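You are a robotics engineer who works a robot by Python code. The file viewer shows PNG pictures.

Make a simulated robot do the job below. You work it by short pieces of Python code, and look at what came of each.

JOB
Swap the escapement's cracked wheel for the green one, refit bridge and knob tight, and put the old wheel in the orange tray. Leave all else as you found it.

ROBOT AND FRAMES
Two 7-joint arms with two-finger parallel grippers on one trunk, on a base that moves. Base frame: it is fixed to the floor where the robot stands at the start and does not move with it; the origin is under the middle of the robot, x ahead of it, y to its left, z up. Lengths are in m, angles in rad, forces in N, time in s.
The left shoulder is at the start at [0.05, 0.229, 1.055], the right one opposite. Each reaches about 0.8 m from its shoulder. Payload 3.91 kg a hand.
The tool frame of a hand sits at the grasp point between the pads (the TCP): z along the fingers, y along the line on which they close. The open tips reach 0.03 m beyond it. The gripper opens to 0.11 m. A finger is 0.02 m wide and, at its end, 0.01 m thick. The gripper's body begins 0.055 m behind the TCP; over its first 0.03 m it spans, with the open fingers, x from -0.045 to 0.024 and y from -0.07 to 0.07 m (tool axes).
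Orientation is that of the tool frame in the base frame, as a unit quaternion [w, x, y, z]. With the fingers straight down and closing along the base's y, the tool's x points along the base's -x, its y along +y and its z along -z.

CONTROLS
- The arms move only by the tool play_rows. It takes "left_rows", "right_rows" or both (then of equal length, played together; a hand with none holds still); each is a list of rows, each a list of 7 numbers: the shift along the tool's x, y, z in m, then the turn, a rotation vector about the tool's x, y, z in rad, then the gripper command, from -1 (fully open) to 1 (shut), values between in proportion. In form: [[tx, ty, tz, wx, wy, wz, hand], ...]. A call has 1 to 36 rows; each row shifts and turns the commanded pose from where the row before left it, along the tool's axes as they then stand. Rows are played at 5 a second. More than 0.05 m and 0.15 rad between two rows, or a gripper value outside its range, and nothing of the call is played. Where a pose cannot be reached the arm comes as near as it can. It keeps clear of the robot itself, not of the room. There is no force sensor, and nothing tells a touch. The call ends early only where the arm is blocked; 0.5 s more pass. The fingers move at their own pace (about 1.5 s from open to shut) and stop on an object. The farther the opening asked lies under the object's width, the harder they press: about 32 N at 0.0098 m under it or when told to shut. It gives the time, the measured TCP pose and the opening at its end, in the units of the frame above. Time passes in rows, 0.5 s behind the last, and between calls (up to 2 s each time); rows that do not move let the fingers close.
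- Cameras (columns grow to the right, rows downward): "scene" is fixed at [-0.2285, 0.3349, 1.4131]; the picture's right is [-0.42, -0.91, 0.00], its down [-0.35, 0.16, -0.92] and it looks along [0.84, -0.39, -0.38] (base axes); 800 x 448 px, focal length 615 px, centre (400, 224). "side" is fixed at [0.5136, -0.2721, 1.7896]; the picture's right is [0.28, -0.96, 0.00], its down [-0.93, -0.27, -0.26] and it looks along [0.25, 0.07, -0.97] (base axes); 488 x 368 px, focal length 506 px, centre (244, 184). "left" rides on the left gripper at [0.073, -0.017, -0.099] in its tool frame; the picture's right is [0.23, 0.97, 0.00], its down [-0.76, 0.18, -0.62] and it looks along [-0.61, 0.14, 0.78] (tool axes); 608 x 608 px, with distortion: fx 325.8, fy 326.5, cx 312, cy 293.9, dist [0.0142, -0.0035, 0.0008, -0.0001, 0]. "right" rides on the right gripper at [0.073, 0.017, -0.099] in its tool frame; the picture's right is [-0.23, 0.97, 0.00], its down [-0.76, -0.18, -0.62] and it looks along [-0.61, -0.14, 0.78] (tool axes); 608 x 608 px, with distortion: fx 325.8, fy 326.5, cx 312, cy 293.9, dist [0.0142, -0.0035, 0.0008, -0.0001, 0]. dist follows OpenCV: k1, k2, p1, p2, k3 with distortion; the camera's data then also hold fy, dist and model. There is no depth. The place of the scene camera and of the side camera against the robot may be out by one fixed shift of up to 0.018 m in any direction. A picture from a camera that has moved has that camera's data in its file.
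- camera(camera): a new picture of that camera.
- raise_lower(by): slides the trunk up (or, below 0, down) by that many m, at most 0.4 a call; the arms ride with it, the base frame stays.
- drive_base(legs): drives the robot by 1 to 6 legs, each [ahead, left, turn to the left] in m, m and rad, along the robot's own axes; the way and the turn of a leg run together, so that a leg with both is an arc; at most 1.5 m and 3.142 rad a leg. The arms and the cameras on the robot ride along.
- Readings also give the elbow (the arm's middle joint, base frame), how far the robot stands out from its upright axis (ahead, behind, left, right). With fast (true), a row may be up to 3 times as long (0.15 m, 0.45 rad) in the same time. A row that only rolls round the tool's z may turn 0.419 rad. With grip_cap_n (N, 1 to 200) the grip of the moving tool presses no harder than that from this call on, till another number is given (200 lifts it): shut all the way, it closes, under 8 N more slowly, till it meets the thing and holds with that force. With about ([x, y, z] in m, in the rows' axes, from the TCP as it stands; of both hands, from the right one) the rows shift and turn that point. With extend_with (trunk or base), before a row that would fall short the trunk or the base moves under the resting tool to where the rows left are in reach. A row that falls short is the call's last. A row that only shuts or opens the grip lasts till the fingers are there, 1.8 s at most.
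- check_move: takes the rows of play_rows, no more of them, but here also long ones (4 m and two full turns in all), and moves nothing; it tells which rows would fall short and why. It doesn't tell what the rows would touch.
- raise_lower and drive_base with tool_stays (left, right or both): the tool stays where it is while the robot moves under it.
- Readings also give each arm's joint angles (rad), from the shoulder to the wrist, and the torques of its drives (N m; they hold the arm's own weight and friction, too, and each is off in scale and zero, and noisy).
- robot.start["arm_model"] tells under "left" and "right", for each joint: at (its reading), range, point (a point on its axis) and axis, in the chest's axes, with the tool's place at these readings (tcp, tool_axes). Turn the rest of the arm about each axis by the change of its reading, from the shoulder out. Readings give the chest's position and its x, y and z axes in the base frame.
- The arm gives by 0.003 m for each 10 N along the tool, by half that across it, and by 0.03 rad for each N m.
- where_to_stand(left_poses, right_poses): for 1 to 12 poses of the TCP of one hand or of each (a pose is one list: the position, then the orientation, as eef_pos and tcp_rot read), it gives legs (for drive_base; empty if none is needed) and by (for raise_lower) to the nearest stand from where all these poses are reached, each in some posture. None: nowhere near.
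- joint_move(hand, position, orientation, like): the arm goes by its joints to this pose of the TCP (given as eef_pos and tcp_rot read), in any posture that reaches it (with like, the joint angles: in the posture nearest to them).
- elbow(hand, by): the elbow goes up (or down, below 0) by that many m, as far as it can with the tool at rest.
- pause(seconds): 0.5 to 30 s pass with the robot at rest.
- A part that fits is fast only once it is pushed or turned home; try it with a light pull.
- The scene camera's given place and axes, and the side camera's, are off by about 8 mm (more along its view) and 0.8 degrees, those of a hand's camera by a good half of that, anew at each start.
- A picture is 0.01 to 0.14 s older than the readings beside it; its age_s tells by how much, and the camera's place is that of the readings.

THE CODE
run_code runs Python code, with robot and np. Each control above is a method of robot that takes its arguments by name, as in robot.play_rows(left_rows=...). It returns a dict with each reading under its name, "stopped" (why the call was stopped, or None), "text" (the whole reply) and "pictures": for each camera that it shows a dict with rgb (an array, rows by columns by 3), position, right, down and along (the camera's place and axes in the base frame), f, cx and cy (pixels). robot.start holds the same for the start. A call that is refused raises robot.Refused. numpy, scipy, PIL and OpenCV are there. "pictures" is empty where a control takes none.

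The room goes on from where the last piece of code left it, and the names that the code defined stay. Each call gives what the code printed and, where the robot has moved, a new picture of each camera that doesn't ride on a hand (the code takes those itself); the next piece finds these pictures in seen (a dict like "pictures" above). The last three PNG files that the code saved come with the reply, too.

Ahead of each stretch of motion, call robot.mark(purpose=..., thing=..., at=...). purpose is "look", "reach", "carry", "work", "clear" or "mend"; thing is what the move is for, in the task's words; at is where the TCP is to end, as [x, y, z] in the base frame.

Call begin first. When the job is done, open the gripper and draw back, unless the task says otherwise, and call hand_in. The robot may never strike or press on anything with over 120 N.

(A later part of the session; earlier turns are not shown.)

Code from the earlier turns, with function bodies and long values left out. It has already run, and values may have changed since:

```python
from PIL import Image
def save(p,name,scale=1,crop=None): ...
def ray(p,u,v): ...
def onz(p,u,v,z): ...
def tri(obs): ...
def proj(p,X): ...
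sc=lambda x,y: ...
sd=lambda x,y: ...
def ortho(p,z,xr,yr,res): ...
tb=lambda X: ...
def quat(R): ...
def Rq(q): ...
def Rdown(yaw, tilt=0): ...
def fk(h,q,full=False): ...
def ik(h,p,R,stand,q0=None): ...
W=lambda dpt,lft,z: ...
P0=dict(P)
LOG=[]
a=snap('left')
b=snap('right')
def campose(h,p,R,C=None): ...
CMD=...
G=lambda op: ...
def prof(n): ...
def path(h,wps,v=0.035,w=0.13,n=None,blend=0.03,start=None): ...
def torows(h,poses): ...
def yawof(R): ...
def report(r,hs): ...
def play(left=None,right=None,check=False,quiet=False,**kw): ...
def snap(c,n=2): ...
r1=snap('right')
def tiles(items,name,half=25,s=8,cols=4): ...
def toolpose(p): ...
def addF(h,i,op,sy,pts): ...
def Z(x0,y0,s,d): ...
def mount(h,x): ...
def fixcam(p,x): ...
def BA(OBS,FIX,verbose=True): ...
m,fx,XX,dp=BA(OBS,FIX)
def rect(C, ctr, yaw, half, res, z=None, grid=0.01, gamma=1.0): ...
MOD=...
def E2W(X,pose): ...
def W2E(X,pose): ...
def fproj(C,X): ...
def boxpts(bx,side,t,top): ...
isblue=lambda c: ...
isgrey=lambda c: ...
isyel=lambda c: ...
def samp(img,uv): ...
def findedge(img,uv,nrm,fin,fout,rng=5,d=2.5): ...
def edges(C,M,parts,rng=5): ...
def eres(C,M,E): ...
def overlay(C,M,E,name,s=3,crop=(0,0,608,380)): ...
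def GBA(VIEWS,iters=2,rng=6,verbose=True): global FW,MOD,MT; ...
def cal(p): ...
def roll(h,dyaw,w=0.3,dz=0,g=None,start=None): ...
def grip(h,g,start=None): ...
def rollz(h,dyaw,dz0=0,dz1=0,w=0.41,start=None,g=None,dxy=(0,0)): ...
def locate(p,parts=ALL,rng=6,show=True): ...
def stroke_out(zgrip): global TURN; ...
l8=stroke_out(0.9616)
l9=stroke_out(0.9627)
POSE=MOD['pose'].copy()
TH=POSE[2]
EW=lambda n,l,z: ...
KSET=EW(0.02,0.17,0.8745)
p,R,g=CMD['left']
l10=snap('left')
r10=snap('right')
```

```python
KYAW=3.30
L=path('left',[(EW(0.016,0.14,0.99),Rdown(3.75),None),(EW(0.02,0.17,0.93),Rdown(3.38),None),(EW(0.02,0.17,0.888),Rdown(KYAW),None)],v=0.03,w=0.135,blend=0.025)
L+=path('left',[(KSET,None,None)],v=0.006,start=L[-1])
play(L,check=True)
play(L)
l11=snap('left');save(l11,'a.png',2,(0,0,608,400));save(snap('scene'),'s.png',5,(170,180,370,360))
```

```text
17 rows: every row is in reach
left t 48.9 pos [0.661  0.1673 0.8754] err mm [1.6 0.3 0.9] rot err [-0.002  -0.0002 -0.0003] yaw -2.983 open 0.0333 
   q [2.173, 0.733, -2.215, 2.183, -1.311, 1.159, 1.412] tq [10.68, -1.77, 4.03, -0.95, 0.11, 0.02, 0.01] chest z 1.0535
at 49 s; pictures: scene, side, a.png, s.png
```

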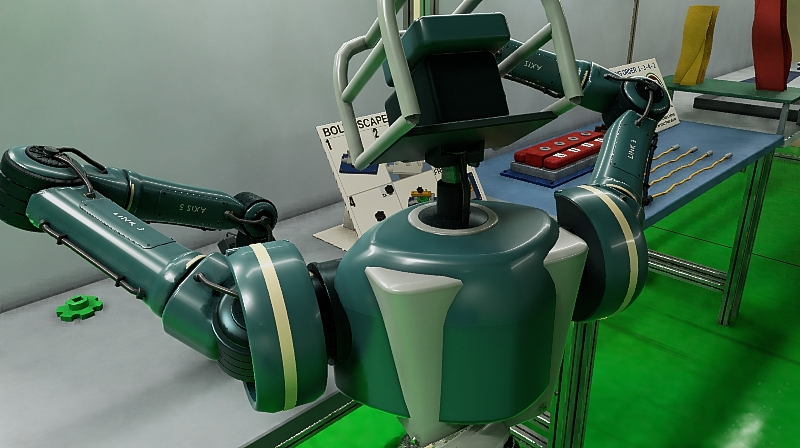

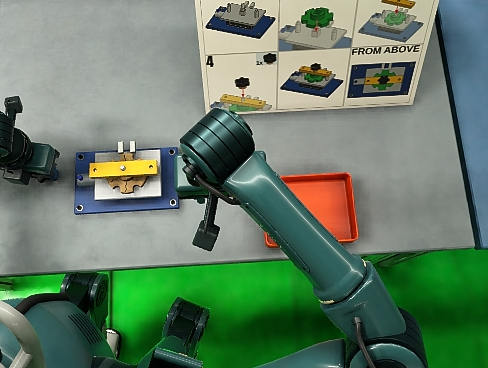

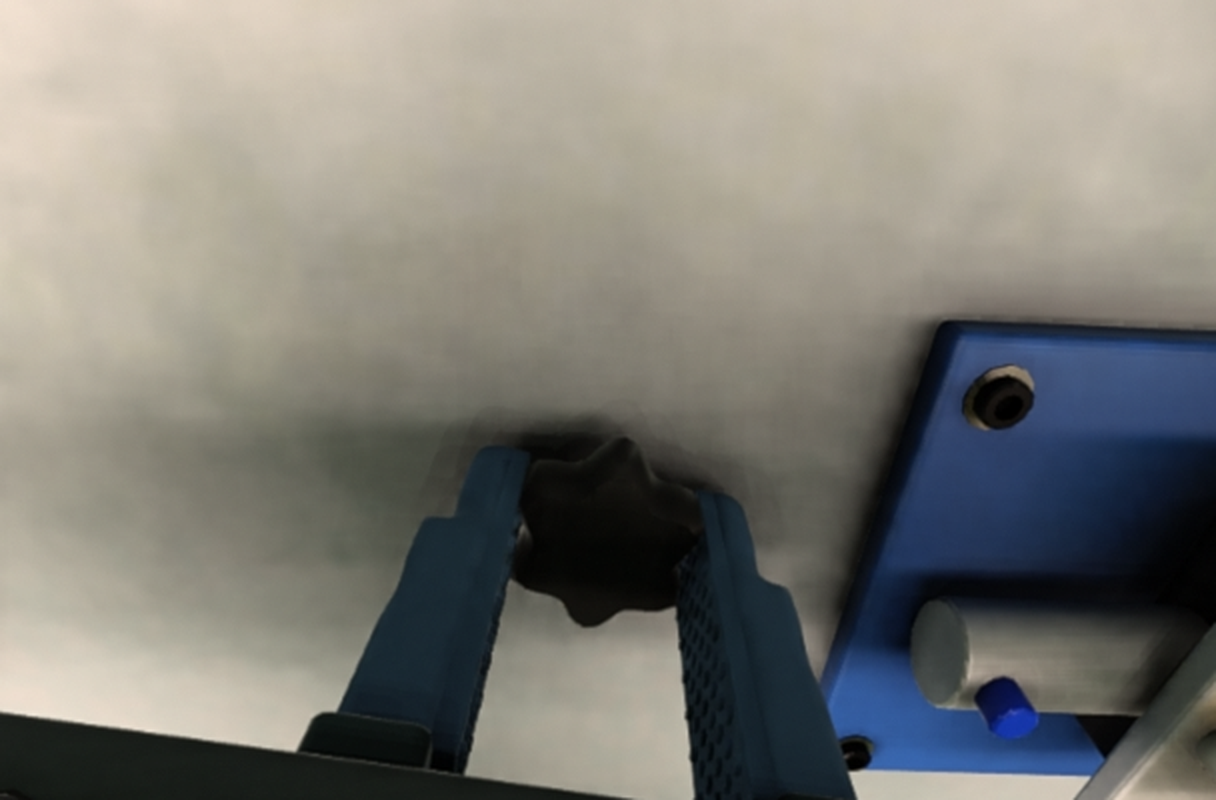

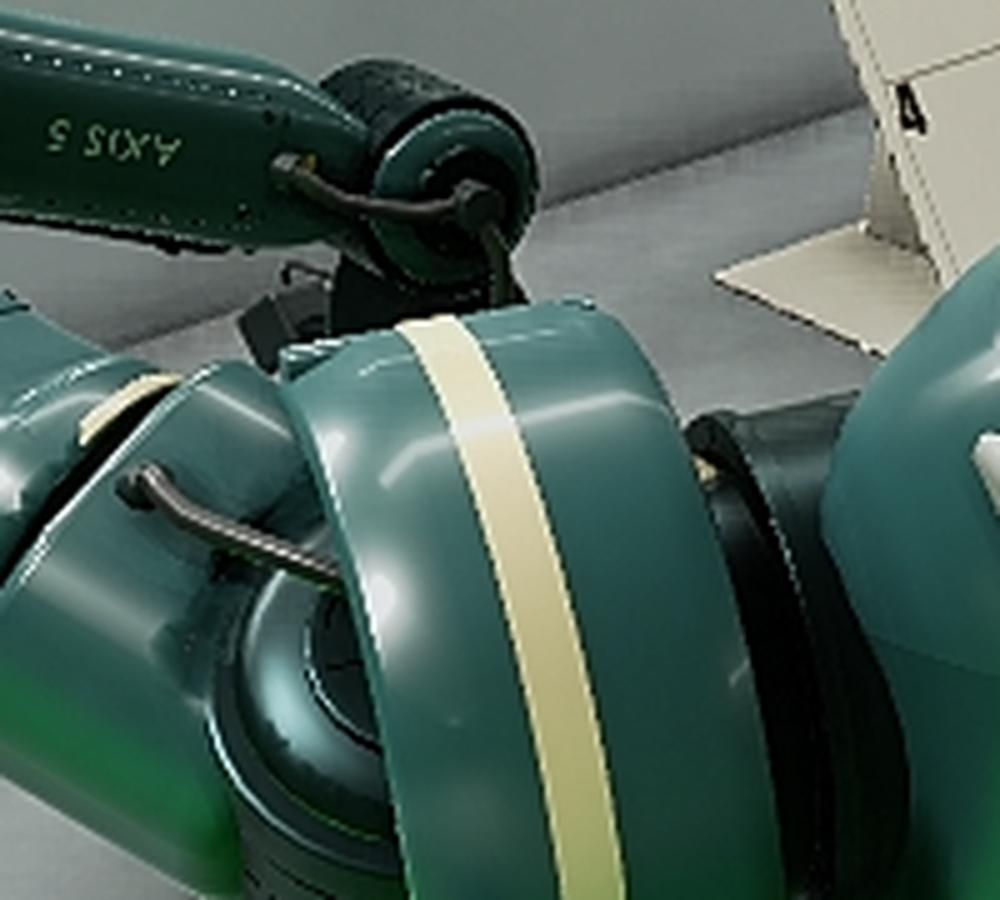

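```python
OFF=np.array([0.0008,0.0006,0.0006]);BYAW=TH+np.pi/2
robot.mark(purpose='clear',thing='knob',at=list(KSET+[0,0,.05]))
o=grip('left',G(0.05))
play(o)
l12=snap('left')
BG=EW(0,0,0.942)-OFF
robot.mark(purpose='reach',thing='bridge',at=list(BG))
L=path('left',[(KSET+[0,0,0.045],None,None),(EW(0.018,0.15,0.985),Rdown(2.9),None),(EW(0.0,0.02,0.995),Rdown(2.05),None),(BG+[0,0,0.03],Rdown(BYAW),G(0.045)),(BG,None,None)],v=0.028,w=0.135,blend=0.018)
print([W2E(x[0],POSE)[0].round(3).tolist() for x in L])
play(L)
l13=snap('left');locate(l13);save(l12,'a.png',2,(0,0,608,400));save(l13,'b.png',2,(0,0,608,400))
```

```text
left t 49.4 pos [0.661  0.1673 0.8754] err mm [1.6 0.3 0.9] rot err [-0.002  -0.0002 -0.0003] yaw -2.983 open 0.0507 
   q [2.173, 0.733, -2.215, 2.183, -1.311, 1.159, 1.412] tq [10.85, -1.29, 4.44, -0.71, 0.0, 0.07, -0.05] chest z 1.0535
[[0.02, 0.17, 0.881], [0.02, 0.17, 0.894], [0.02, 0.169, 0.913], [0.02, 0.165, 0.935], [0.019, 0.159, 0.956], [0.018, 0.152, 0.976], [0.016, 0.138, 0.986], [0.014, 0.119, 0.987], [0.011, 0.1, 0.989], [0.008, 0.081, 0.99], [0.006, 0.062, 0.992], [0.003, 0.042, 0.993], [0.001, 0.023, 0.992], [-0.001, 0.007, 0.978], [-0.001, 0.0, 0.961], [-0.001, -0.0, 0.948], [-0.001, -0.0, 0.941]]
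left t 53.2 pos [ 0.7003 -0.0007  0.944 ] err mm [ 1.6 -0.7  2.6] rot err [ 0.0011  0.0016 -0.001 ] yaw 1.923 open 0.0452 
   q [2.018, 0.251, -1.829, 1.733, -1.159, 1.377, 0.166] tq [12.86, 1.48, 4.89, -1.82, -0.03, -0.05, -0.02] chest z 1.056
left seen at [0.7004 0.0004 0.9429] vs cmd [1.6 0.4 1.5] rot [-2.2  2.5 -0.3] n 162 rms 0.33
at 53 s; pictures: scene, side, a.png, b.png
```

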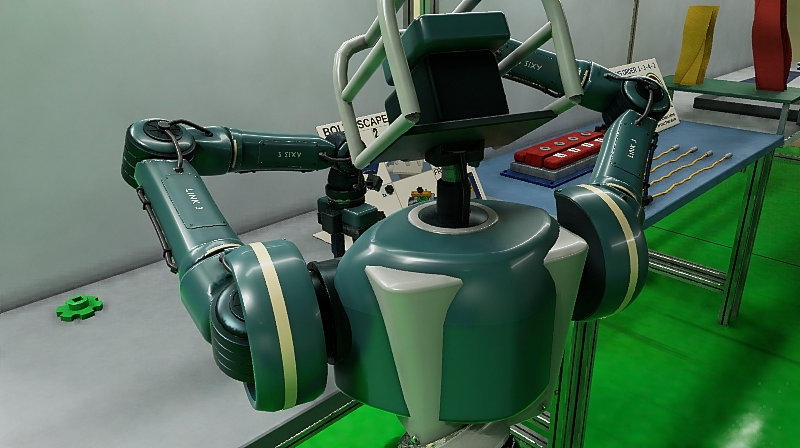

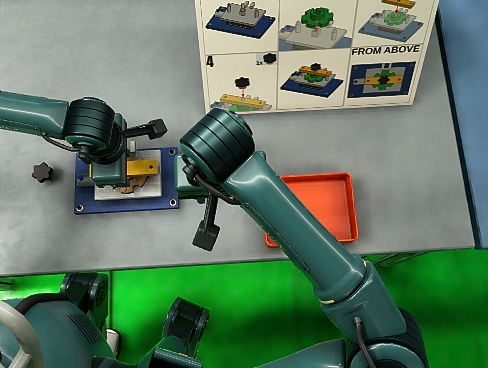

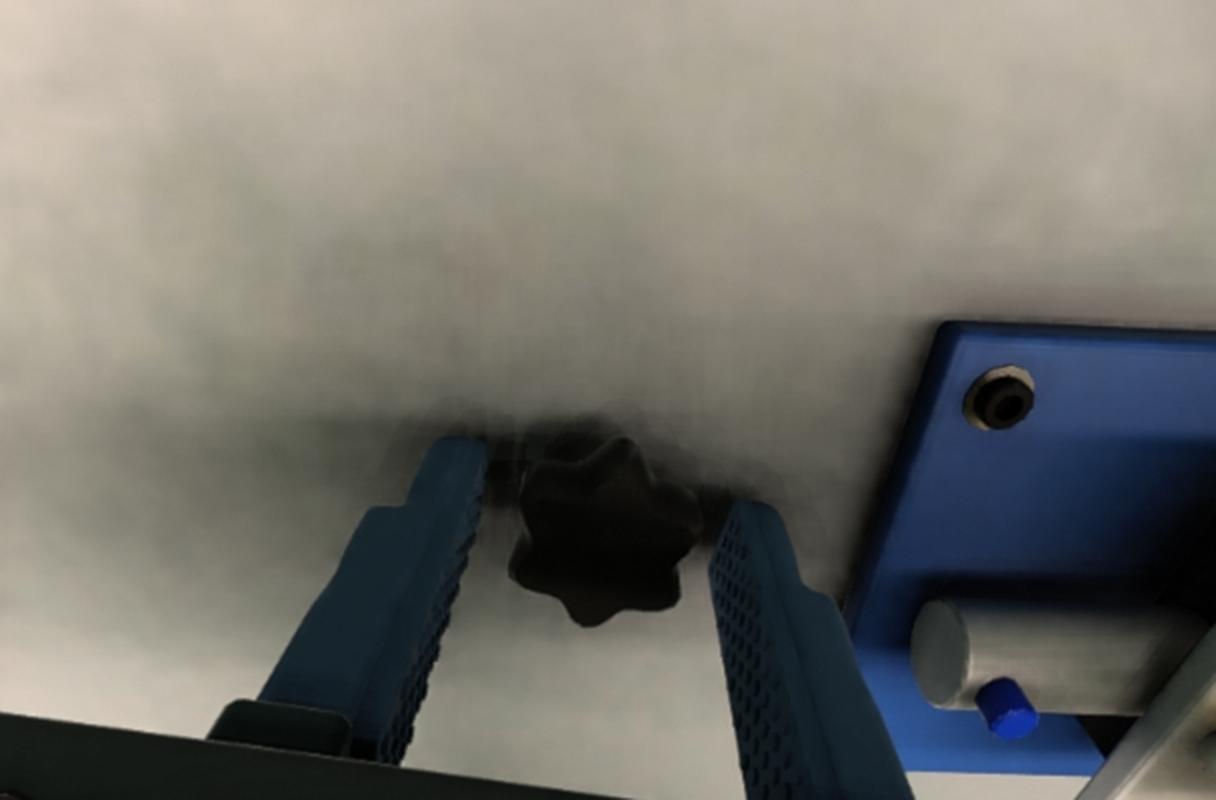

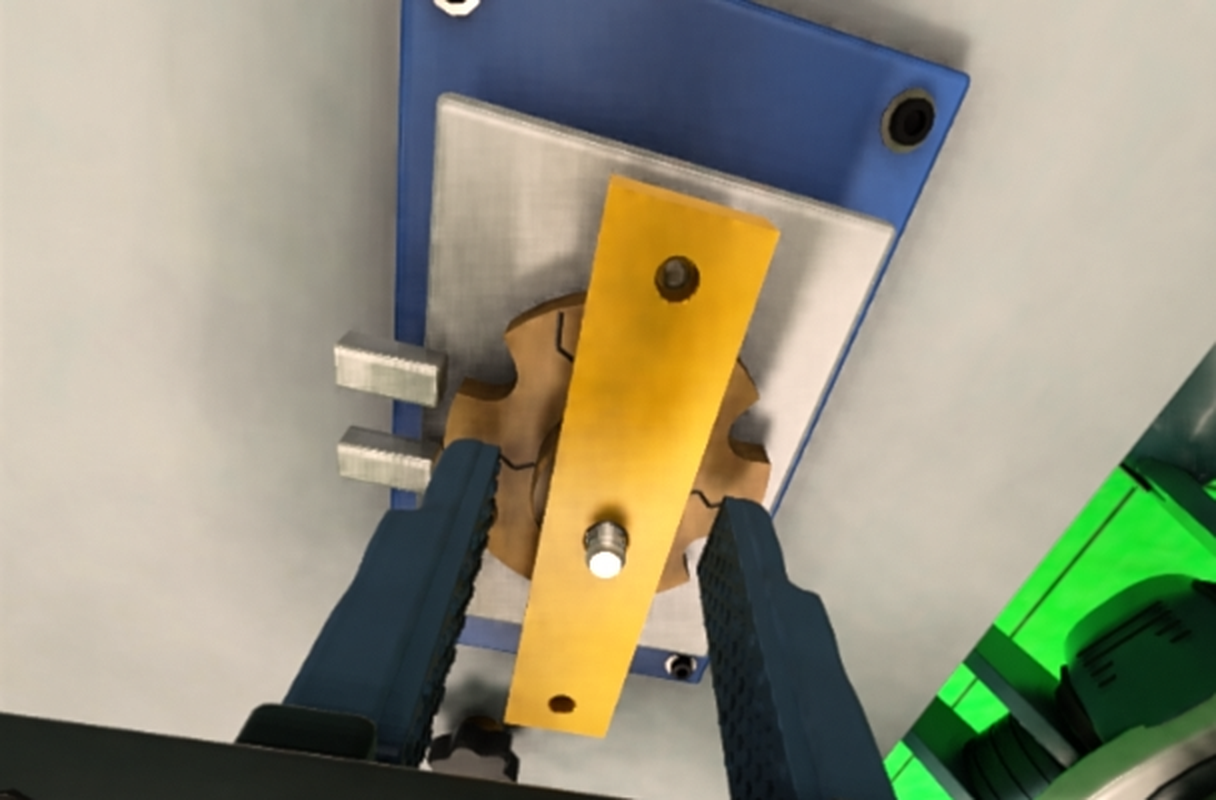

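```python
N3=np.array([np.cos(TH),np.sin(TH),0]);L3=np.array([-np.sin(TH),np.cos(TH),0])
p,R,g=CMD['left'];BG=p-0.0007*N3+[0,0,-0.0005]
x=[[BG,R,G(0.035)]];x+=grip('left',1.0,start=x[-1])
play(x)
l14=snap('left');locate(l14)
robot.mark(purpose='carry',thing='bridge',at=list(BG+[0,0,.04]))
play(path('left',[(BG+[0,0,0.006],None,None)],v=0.004))
l15=snap('left');locate(l15,['blue','steel']);save(l14,'a.png',2,(0,0,608,400));save(l15,'b.png',2,(0,0,608,400))
```

```text
left t 54.1 pos [0.701  0.0006 0.9424] err mm [2.9 0.8 1.5] rot err [ 0.0011  0.0016 -0.001 ] yaw 1.923 open 0.0254 
   q [2.018, 0.251, -1.829, 1.737, -1.161, 1.375, 0.169] tq [12.79, 1.42, 4.71, -2.05, 0.2, 0.08, -0.14] chest z 1.056
left seen at [0.6996 0.0006 0.9419] vs cmd [1.5 0.9 1. ] rot [-2.1  1.1 -0.9] n 181 rms 0.32
left t 54.8 pos [ 0.7011 -0.0007  0.9473] err mm [ 3.  -0.5  0.4] rot err [ 0.0011  0.0016 -0.001 ] yaw 1.923 open 0.0254 
   q [2.025, 0.25, -1.822, 1.731, -1.152, 1.388, 0.168] tq [13.48, 0.71, 5.4, -1.5, 0.27, -0.17, 0.0] chest z 1.056
left seen at [0.699  0.0001 0.948 ] vs cmd [0.9 0.3 1.1] rot [ 1.4 -2.6  0. ] n 120 rms 0.29
at 55 s; pictures: scene, side, a.png, b.png
```

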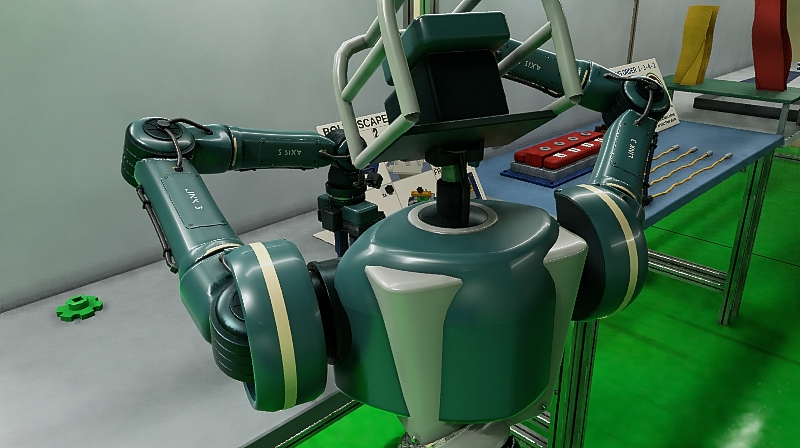

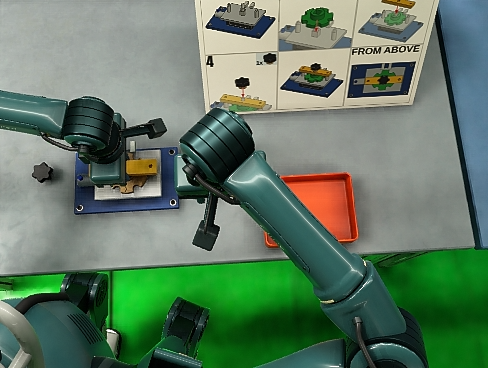

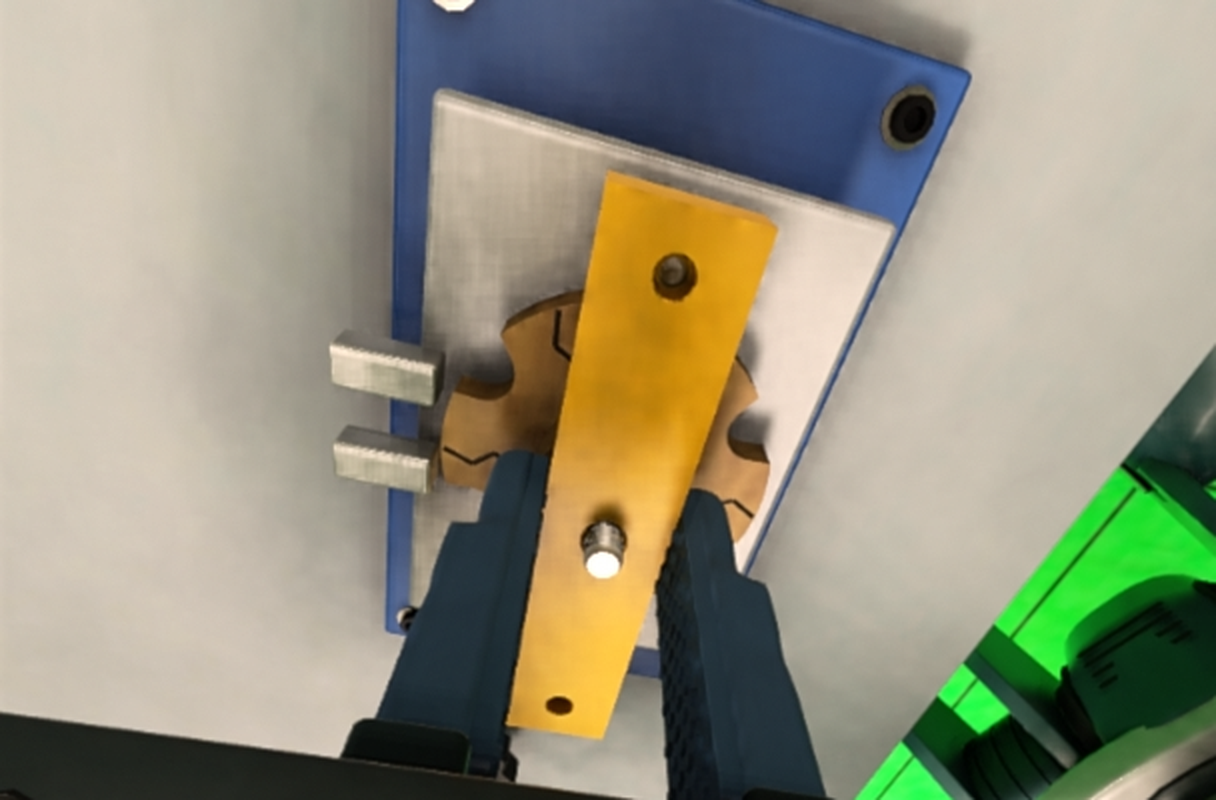

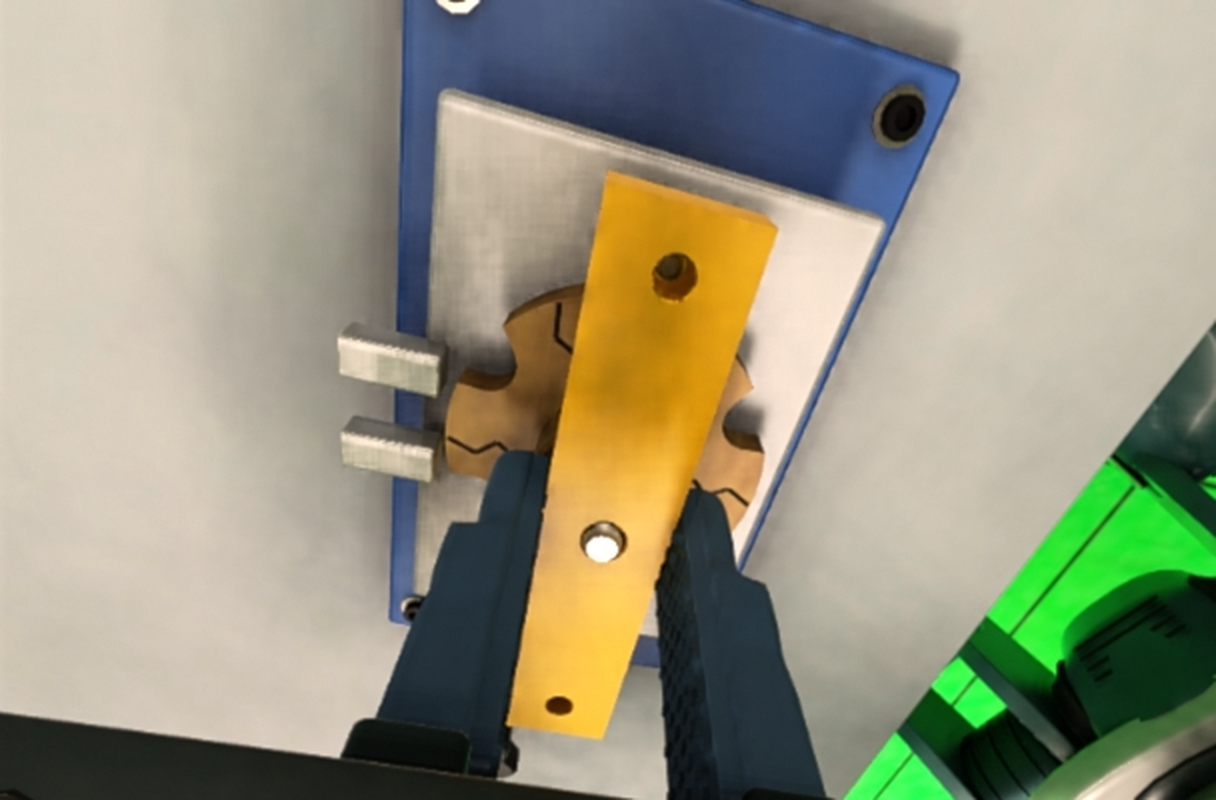

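```python
BSET=EW(0.11,0.18,0.8703)
robot.mark(purpose='carry',thing='bridge',at=list(BSET))
L=path('left',[(BG+[0,0,0.028],None,None)],v=0.008)
L+=path('left',[(BG+[0,0,0.05],None,None),(EW(0.095,0.15,0.975),None,None),(BSET+[0,0,0.05],None,None),(BSET+[0,0,0.012],None,None)],v=0.032,blend=0.02,start=L[-1])
L+=path('left',[(BSET,None,None)],v=0.006,start=L[-1])
print([W2E(x[0],POSE)[0].round(3).tolist() for x in L])
play(L)
l16=snap('left');r16=snap('right');save(l16,'a.png',2,(0,0,608,400));save(r16,'r.png',6,(385,80,608,270))
```

```text
[[-0.002, -0.0, 0.951], [-0.002, -0.0, 0.958], [-0.002, -0.0, 0.965], [-0.002, -0.0, 0.969], [-0.002, -0.0, 0.976], [0.002, 0.005, 0.985], [0.011, 0.019, 0.989], [0.027, 0.045, 0.986], [0.044, 0.07, 0.983], [0.06, 0.096, 0.981], [0.076, 0.121, 0.978], [0.092, 0.145, 0.973], [0.101, 0.162, 0.953], [0.108, 0.175, 0.926], [0.11, 0.18, 0.905], [0.11, 0.18, 0.89], [0.11, 0.18, 0.882], [0.11, 0.18, 0.879], [0.11, 0.18, 0.873], [0.11, 0.18, 0.87]]
left t 59.2 pos [0.7426 0.2073 0.8711] err mm [ 2.2 -0.3  0.8] rot err [ 0.0011  0.0016 -0.001 ] yaw 1.923 open 0.0254 
   q [1.922, 0.817, -1.991, 1.88, -1.388, 1.351, -0.225] tq [12.23, -1.25, 4.92, -0.88, 0.0, -0.02, 0.02] chest z 1.0525
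at 59 s; pictures: scene, side, a.png, r.png
```

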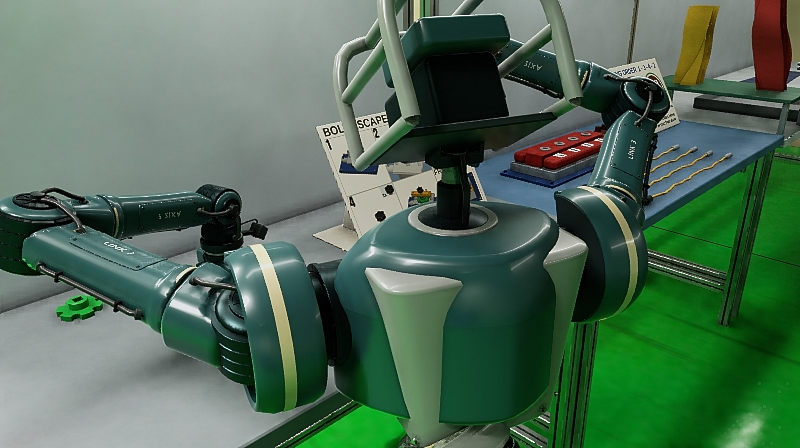

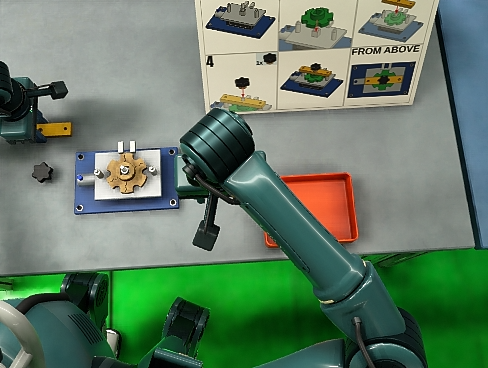

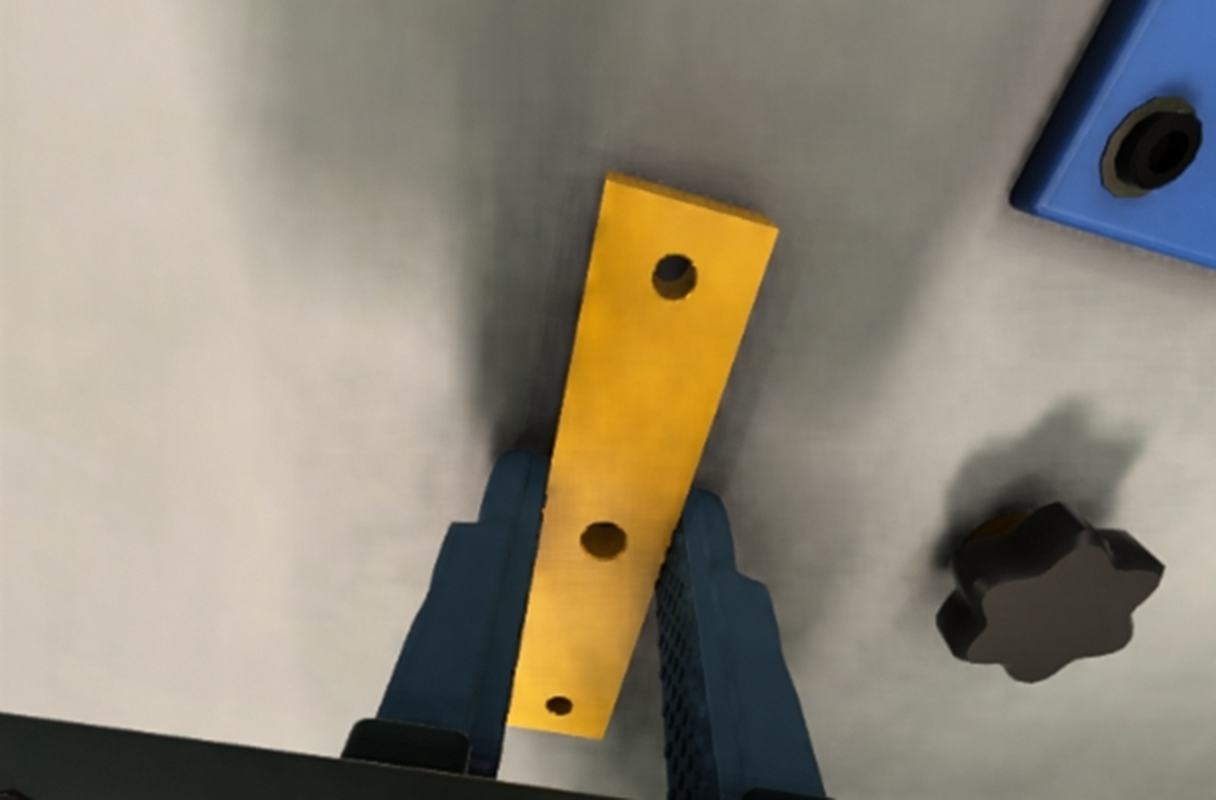

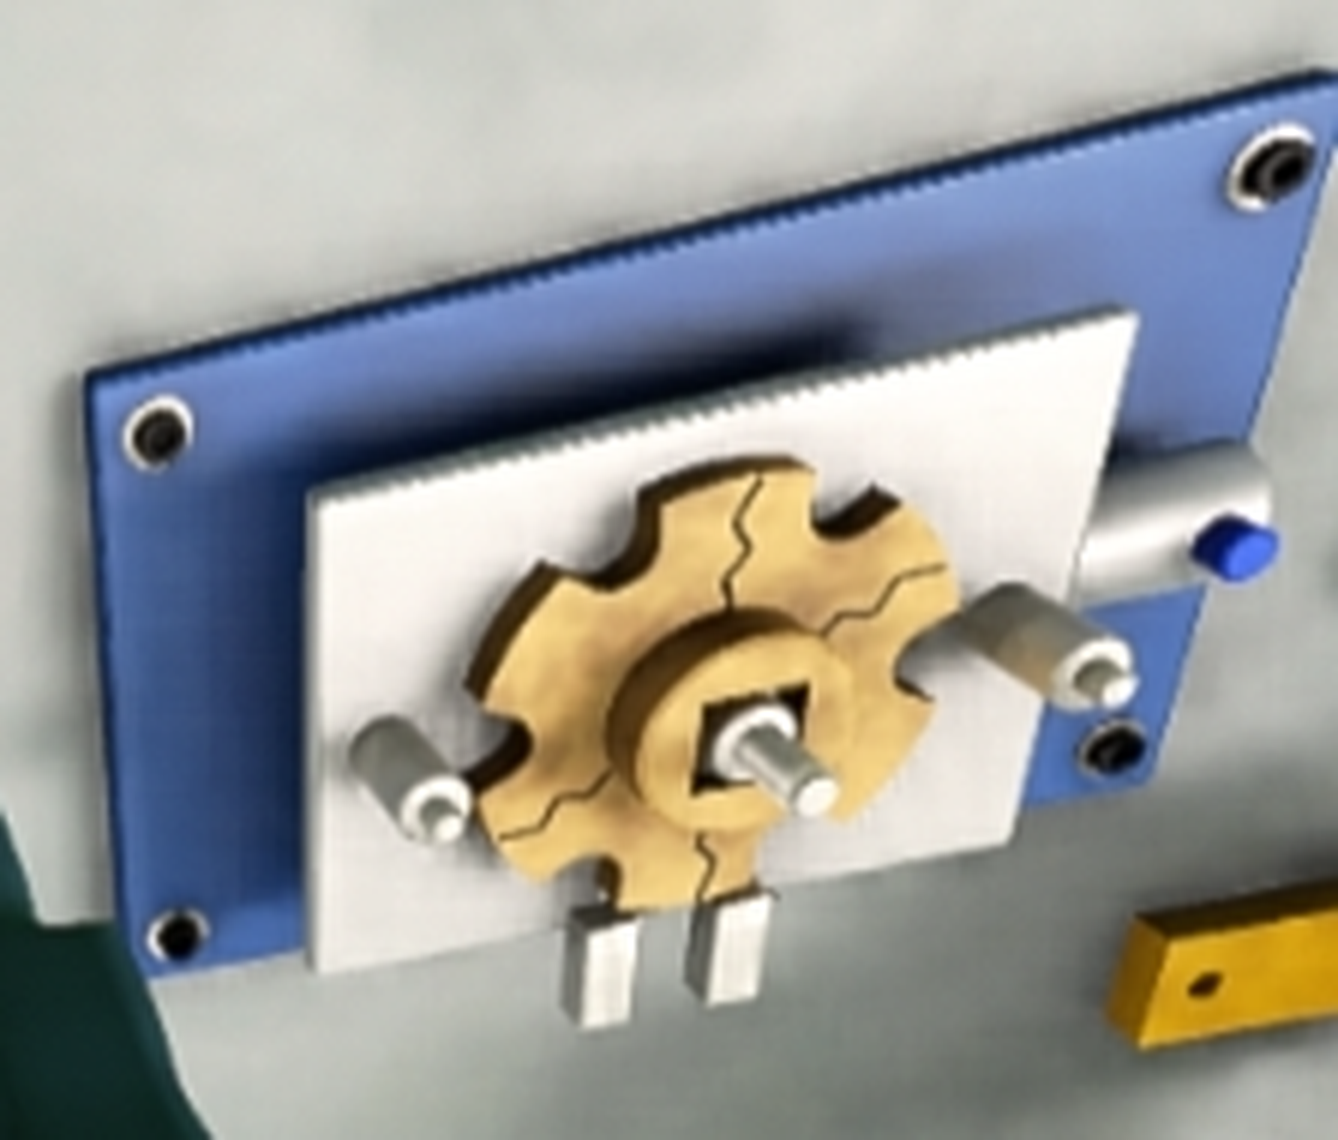

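```python
C=locate(r16,['blue','steel'])
SD=snap('side',3);sdC=fixcam(SD,fx[0]);scC=fixcam(snap('scene',3),fx[1])
# fixed cameras: take out the small shift between the first fit and the edge fit
ims=[rect(C,EW(0,0,0),TH,0.06,0.0002,z=z) for z in (0.894,0.906)]
Image.fromarray(np.hstack(ims)).save('w.png')
sc0=dict(scC);sc0['rgb']=[p for p in LOG if p['cam']=='scene'][1]['rgb']
print([ (p['id'],p['cam']) for p in LOG if p['cam']=='scene'])
ims=[rect(sc0,[.895,.452,0],0,0.06,0.0002,z=z) for z in (0.8403+.009,0.8403+.021)]
Image.fromarray(np.hstack(ims)).save('g.png')
save(SD,'s.png',10,(85,135,175,205))
```

```text
right seen at [ 0.6685 -0.2051  1.1114] vs cmd [ 0.5 -0.1 -0.6] rot [ 4.5  1.4 -0.6] n 149 rms 0.52
[(2, 'scene'), (19, 'scene'), (27, 'scene')]
at 59 s; pictures: w.png, g.png, s.png
```

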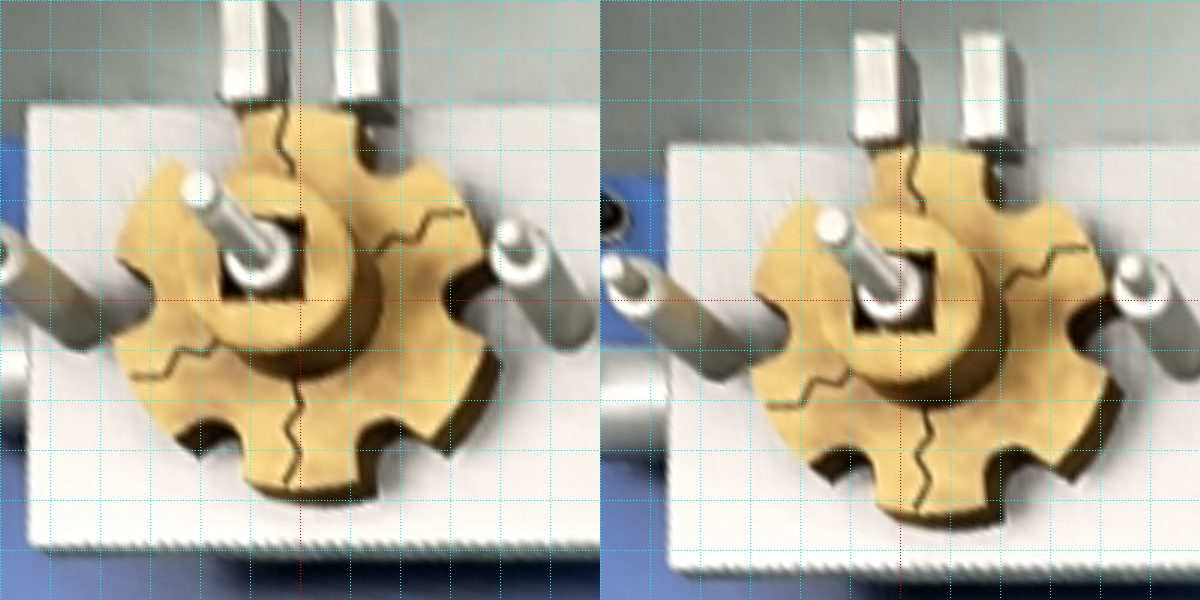

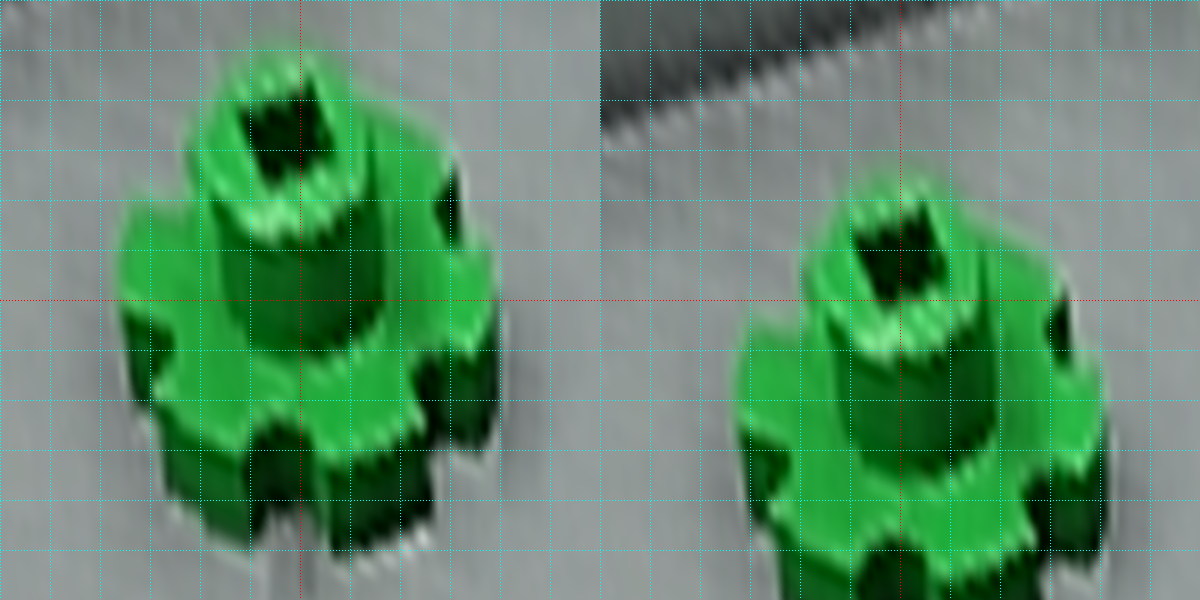

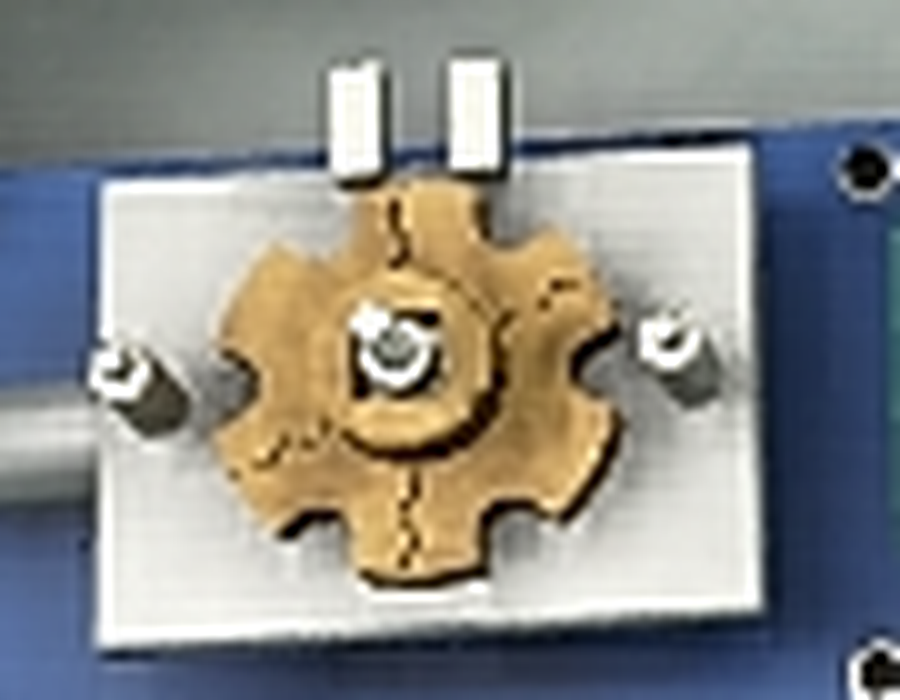

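```python
ZT=0.8403
Ca=cal(a)
print('back edge',W2E(np.array([onz(Ca,255/2,745/2,ZT),onz(Ca,860/2,700/2,ZT),onz(Ca,1210/2,675/2,ZT),onz(scC,125,272,ZT),onz(scC,10,311,ZT)]),POSE))
print('green',W2E(np.array([.9,.4515,0]),POSE))
Cr=cal(r1);Cb=cal(b)
for A_,B_ in [((118,290),(121,326)),((450,186),(288,184)),((530,440),(402,335))]:
    print(tri([(Cr,A_[0]/2,A_[1]/2),(Cb,B_[0]/1.5,B_[1]/1.5)]))
sd0=fixcam(P0['side'],fx[0])
cs=np.array([onz(sd0,u/2.5,v/2.5,0.881) for u,v in [(652,444),(878,429),(897,598),(664,613)]]);print(cs,cs.mean(0),W2E(cs,POSE))
GW=np.array([.900,.4515,0])
Lp=path('left',[(BSET+[0,0,0.05],None,None),(GW*0.45+BSET*[.55,.55,0]+[0,0,0.955],Rdown(0.95),None),(GW+[-0.008,-0.003,0.935],Rdown(TH+0.03),G(0.052))],v=0.035,w=0.14,blend=0.02)
OG=EW(0,0,0.9275)
Rp=path('right',[(EW(0,-0.02,1.01),Rdown(TH),G(0.047)),(EW(0,0,0.975),None,None)],blend=0.02,n=len(Lp))
play(Lp,Rp,check=True)
```

```text
back edge [[ 0.4442 -0.1049  0.8403]
 [ 0.4461  0.3365  0.8403]
 [ 0.4466  0.5655  0.8403]
 [ 0.4381  0.2329  0.8403]
 [ 0.433   0.4444  0.8403]]
green [[0.3442 0.3535 0.    ]]
(array([ 0.7072, -0.4376,  0.8803]), [0.001, 0.001])
(array([ 0.6479, -0.2836,  0.8587]), [0.0001, 0.0001])
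(array([ 0.763 , -0.2402,  0.8727]), [0.0018, 0.0018])
[[ 0.7668 -0.2394  0.881 ]
 [ 0.8277 -0.3994  0.881 ]
 [ 0.707  -0.4428  0.881 ]
 [ 0.6473 -0.2833  0.881 ]] [ 0.7372 -0.3412  0.881 ] [[-0.0201 -0.2485  0.881 ]
 [-0.0183 -0.4196  0.881 ]
 [-0.1466 -0.4186  0.881 ]
 [-0.1473 -0.2482  0.881 ]]
16 rows: every row is in reach
at 59 s; pictures: scene, side
```

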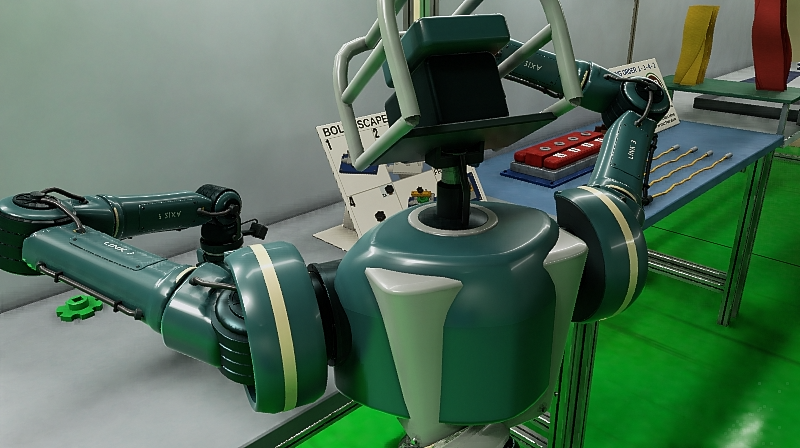

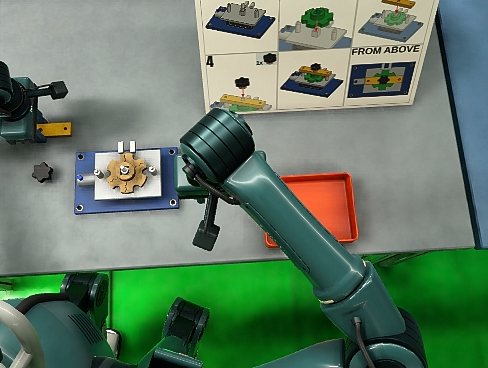

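```python
robot.mark(purpose='clear',thing='bridge',at=list(BSET+[0,0,.05]))
play(grip('left',G(0.045)))
l17=snap('left')
Lp=path('left',[(BSET+[0,0,0.06],None,None),(GW+[-0.02,-0.02,0.945],Rdown(BYAW+0.03),G(0.052)),(GW+[-0.002,0.0,0.925],None,None)],v=0.035,w=0.14,blend=0.025)
Rp=path('right',[(EW(0,-0.03,1.02),Rdown(TH),G(0.047)),(EW(0,0,0.98),None,None)],blend=0.02,n=len(Lp))
play(Lp,Rp,check=True)
robot.mark(purpose='reach',thing='cracked wheel',at=list(EW(0,0,0.98)))
play(Lp,Rp)
l18=snap('left');r18=snap('right');locate(r18,['blue','steel']);save(l18,'a.png',2,(0,0,608,400));save(r18,'r.png',2,(0,0,608,400))
```

```text
left t 60.0 pos [0.7427 0.2073 0.8711] err mm [ 2.3 -0.3  0.8] rot err [ 0.0011  0.0016 -0.001 ] yaw 1.923 open 0.0452 
   q [1.922, 0.817, -1.99, 1.88, -1.388, 1.351, -0.227] tq [12.29, -1.18, 5.48, -0.59, 0.07, 0.0, -0.03] chest z 1.0525
14 rows: every row is in reach
left t 63.7 pos [0.8994 0.4525 0.9249] err mm [ 1.4  1.  -0.1] rot err [-0.0017  0.0011  0.0034] yaw 1.958 open 0.0513 
   q [1.791, 0.653, -1.937, 0.581, -1.283, 1.595, -1.285] tq [15.53, -0.92, 2.32, -1.33, 0.09, -0.08, 0.04] chest z 1.0532
right t 63.7 pos [0.7007 0.001  0.981 ] err mm [1.2 0.4 1. ] rot err [ 0.0036  0.0027 -0.004 ] yaw 0.35 open 0.0471 
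   q [2.011, 0.267, -1.707, 1.696, -1.15, 1.504, -2.105] tq [7.85, 2.46, 7.61, -2.78, -0.02, 0.02, -0.01] chest z 1.0532
right seen at [0.699  0.0009 0.9805] vs cmd [-0.6  0.3  0.5] rot [ 4.8 -3.7 -2.9] n 164 rms 0.38
at 64 s; pictures: scene, side, a.png, r.png
```

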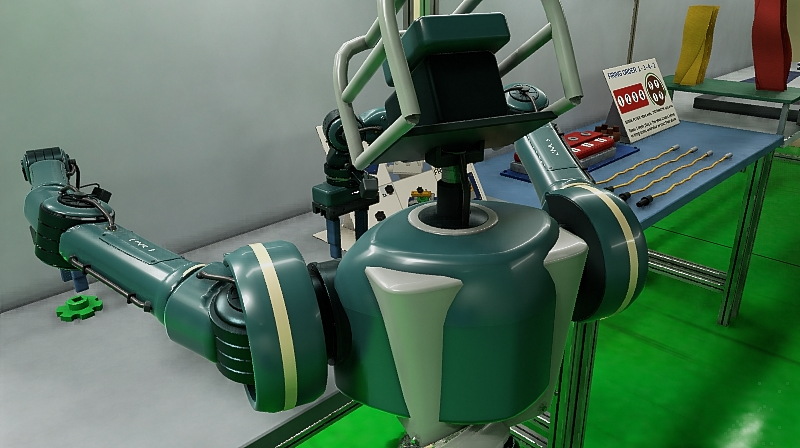

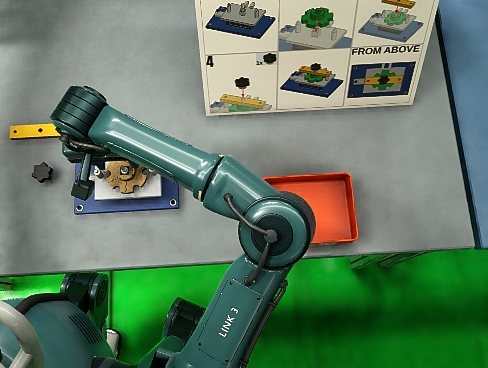

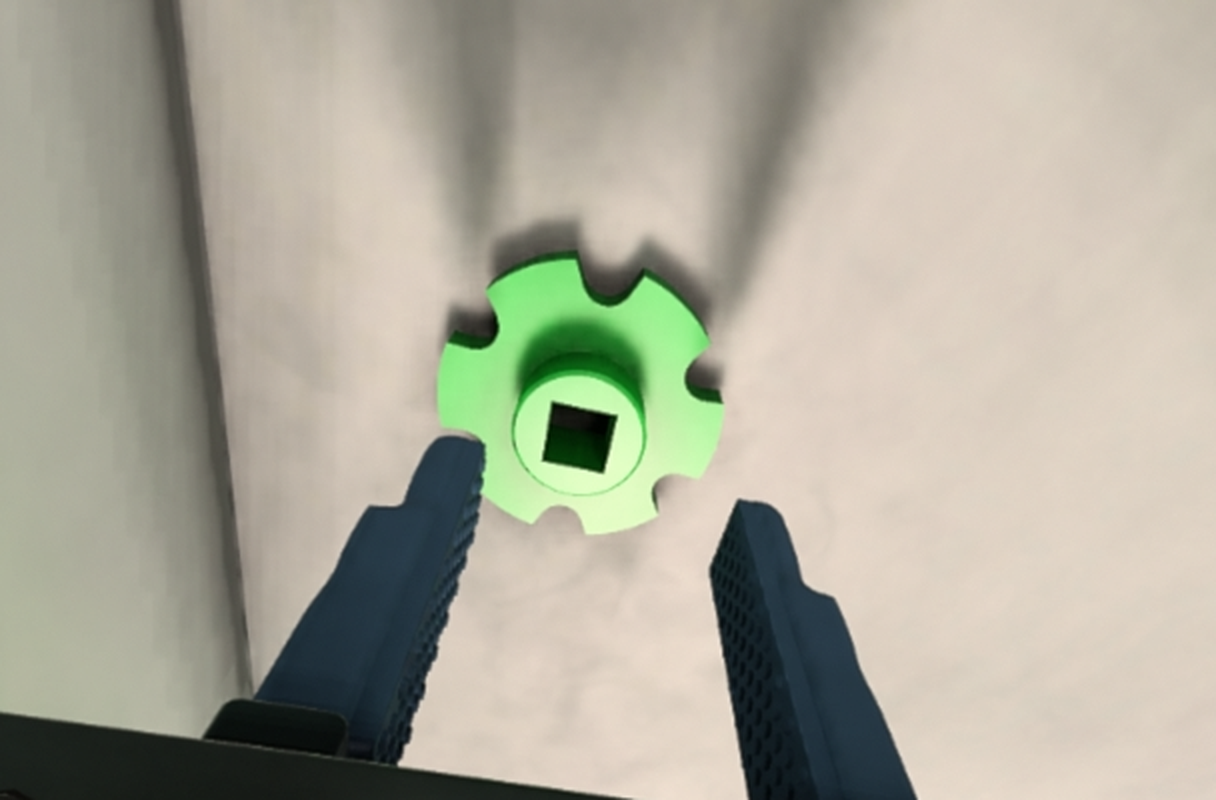

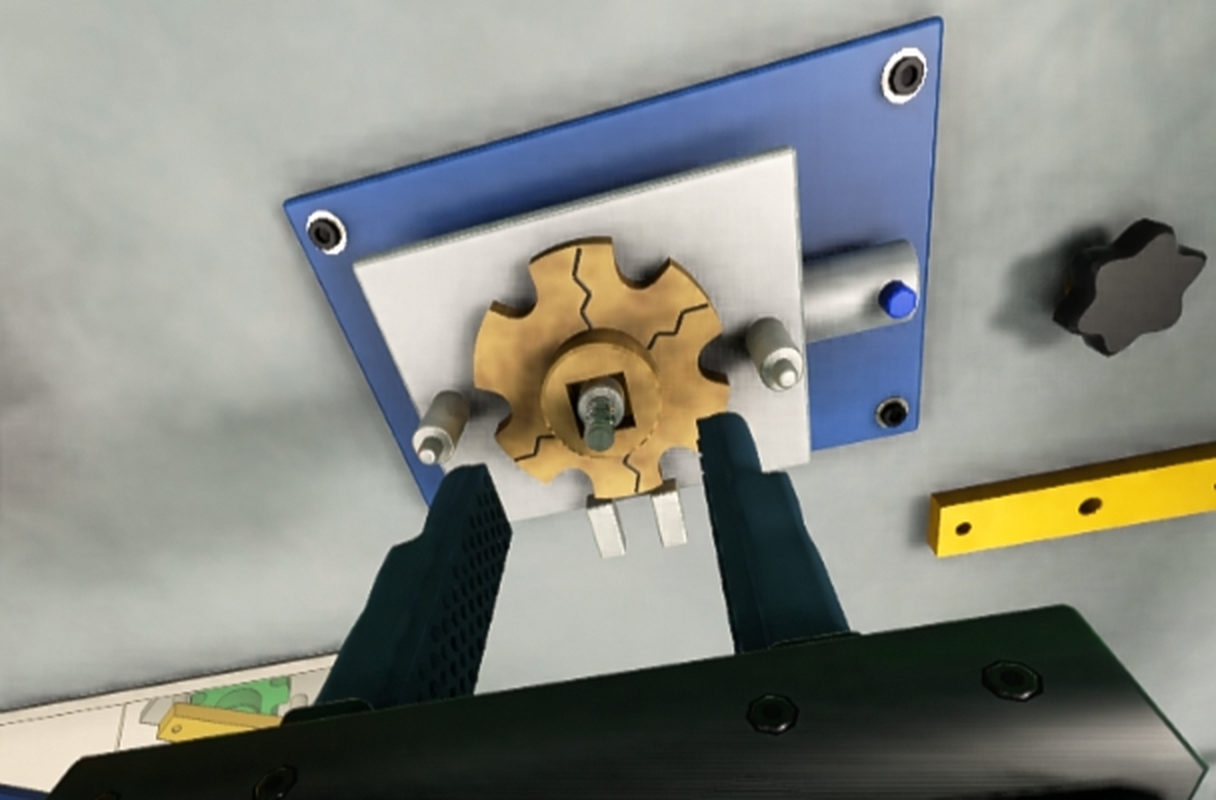

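```python
save(l18,'a.png',7,(210,115,375,280));save(r18,'r.png',7,(195,105,410,290))
```

```text
at 64 s; pictures: a.png, r.png
```

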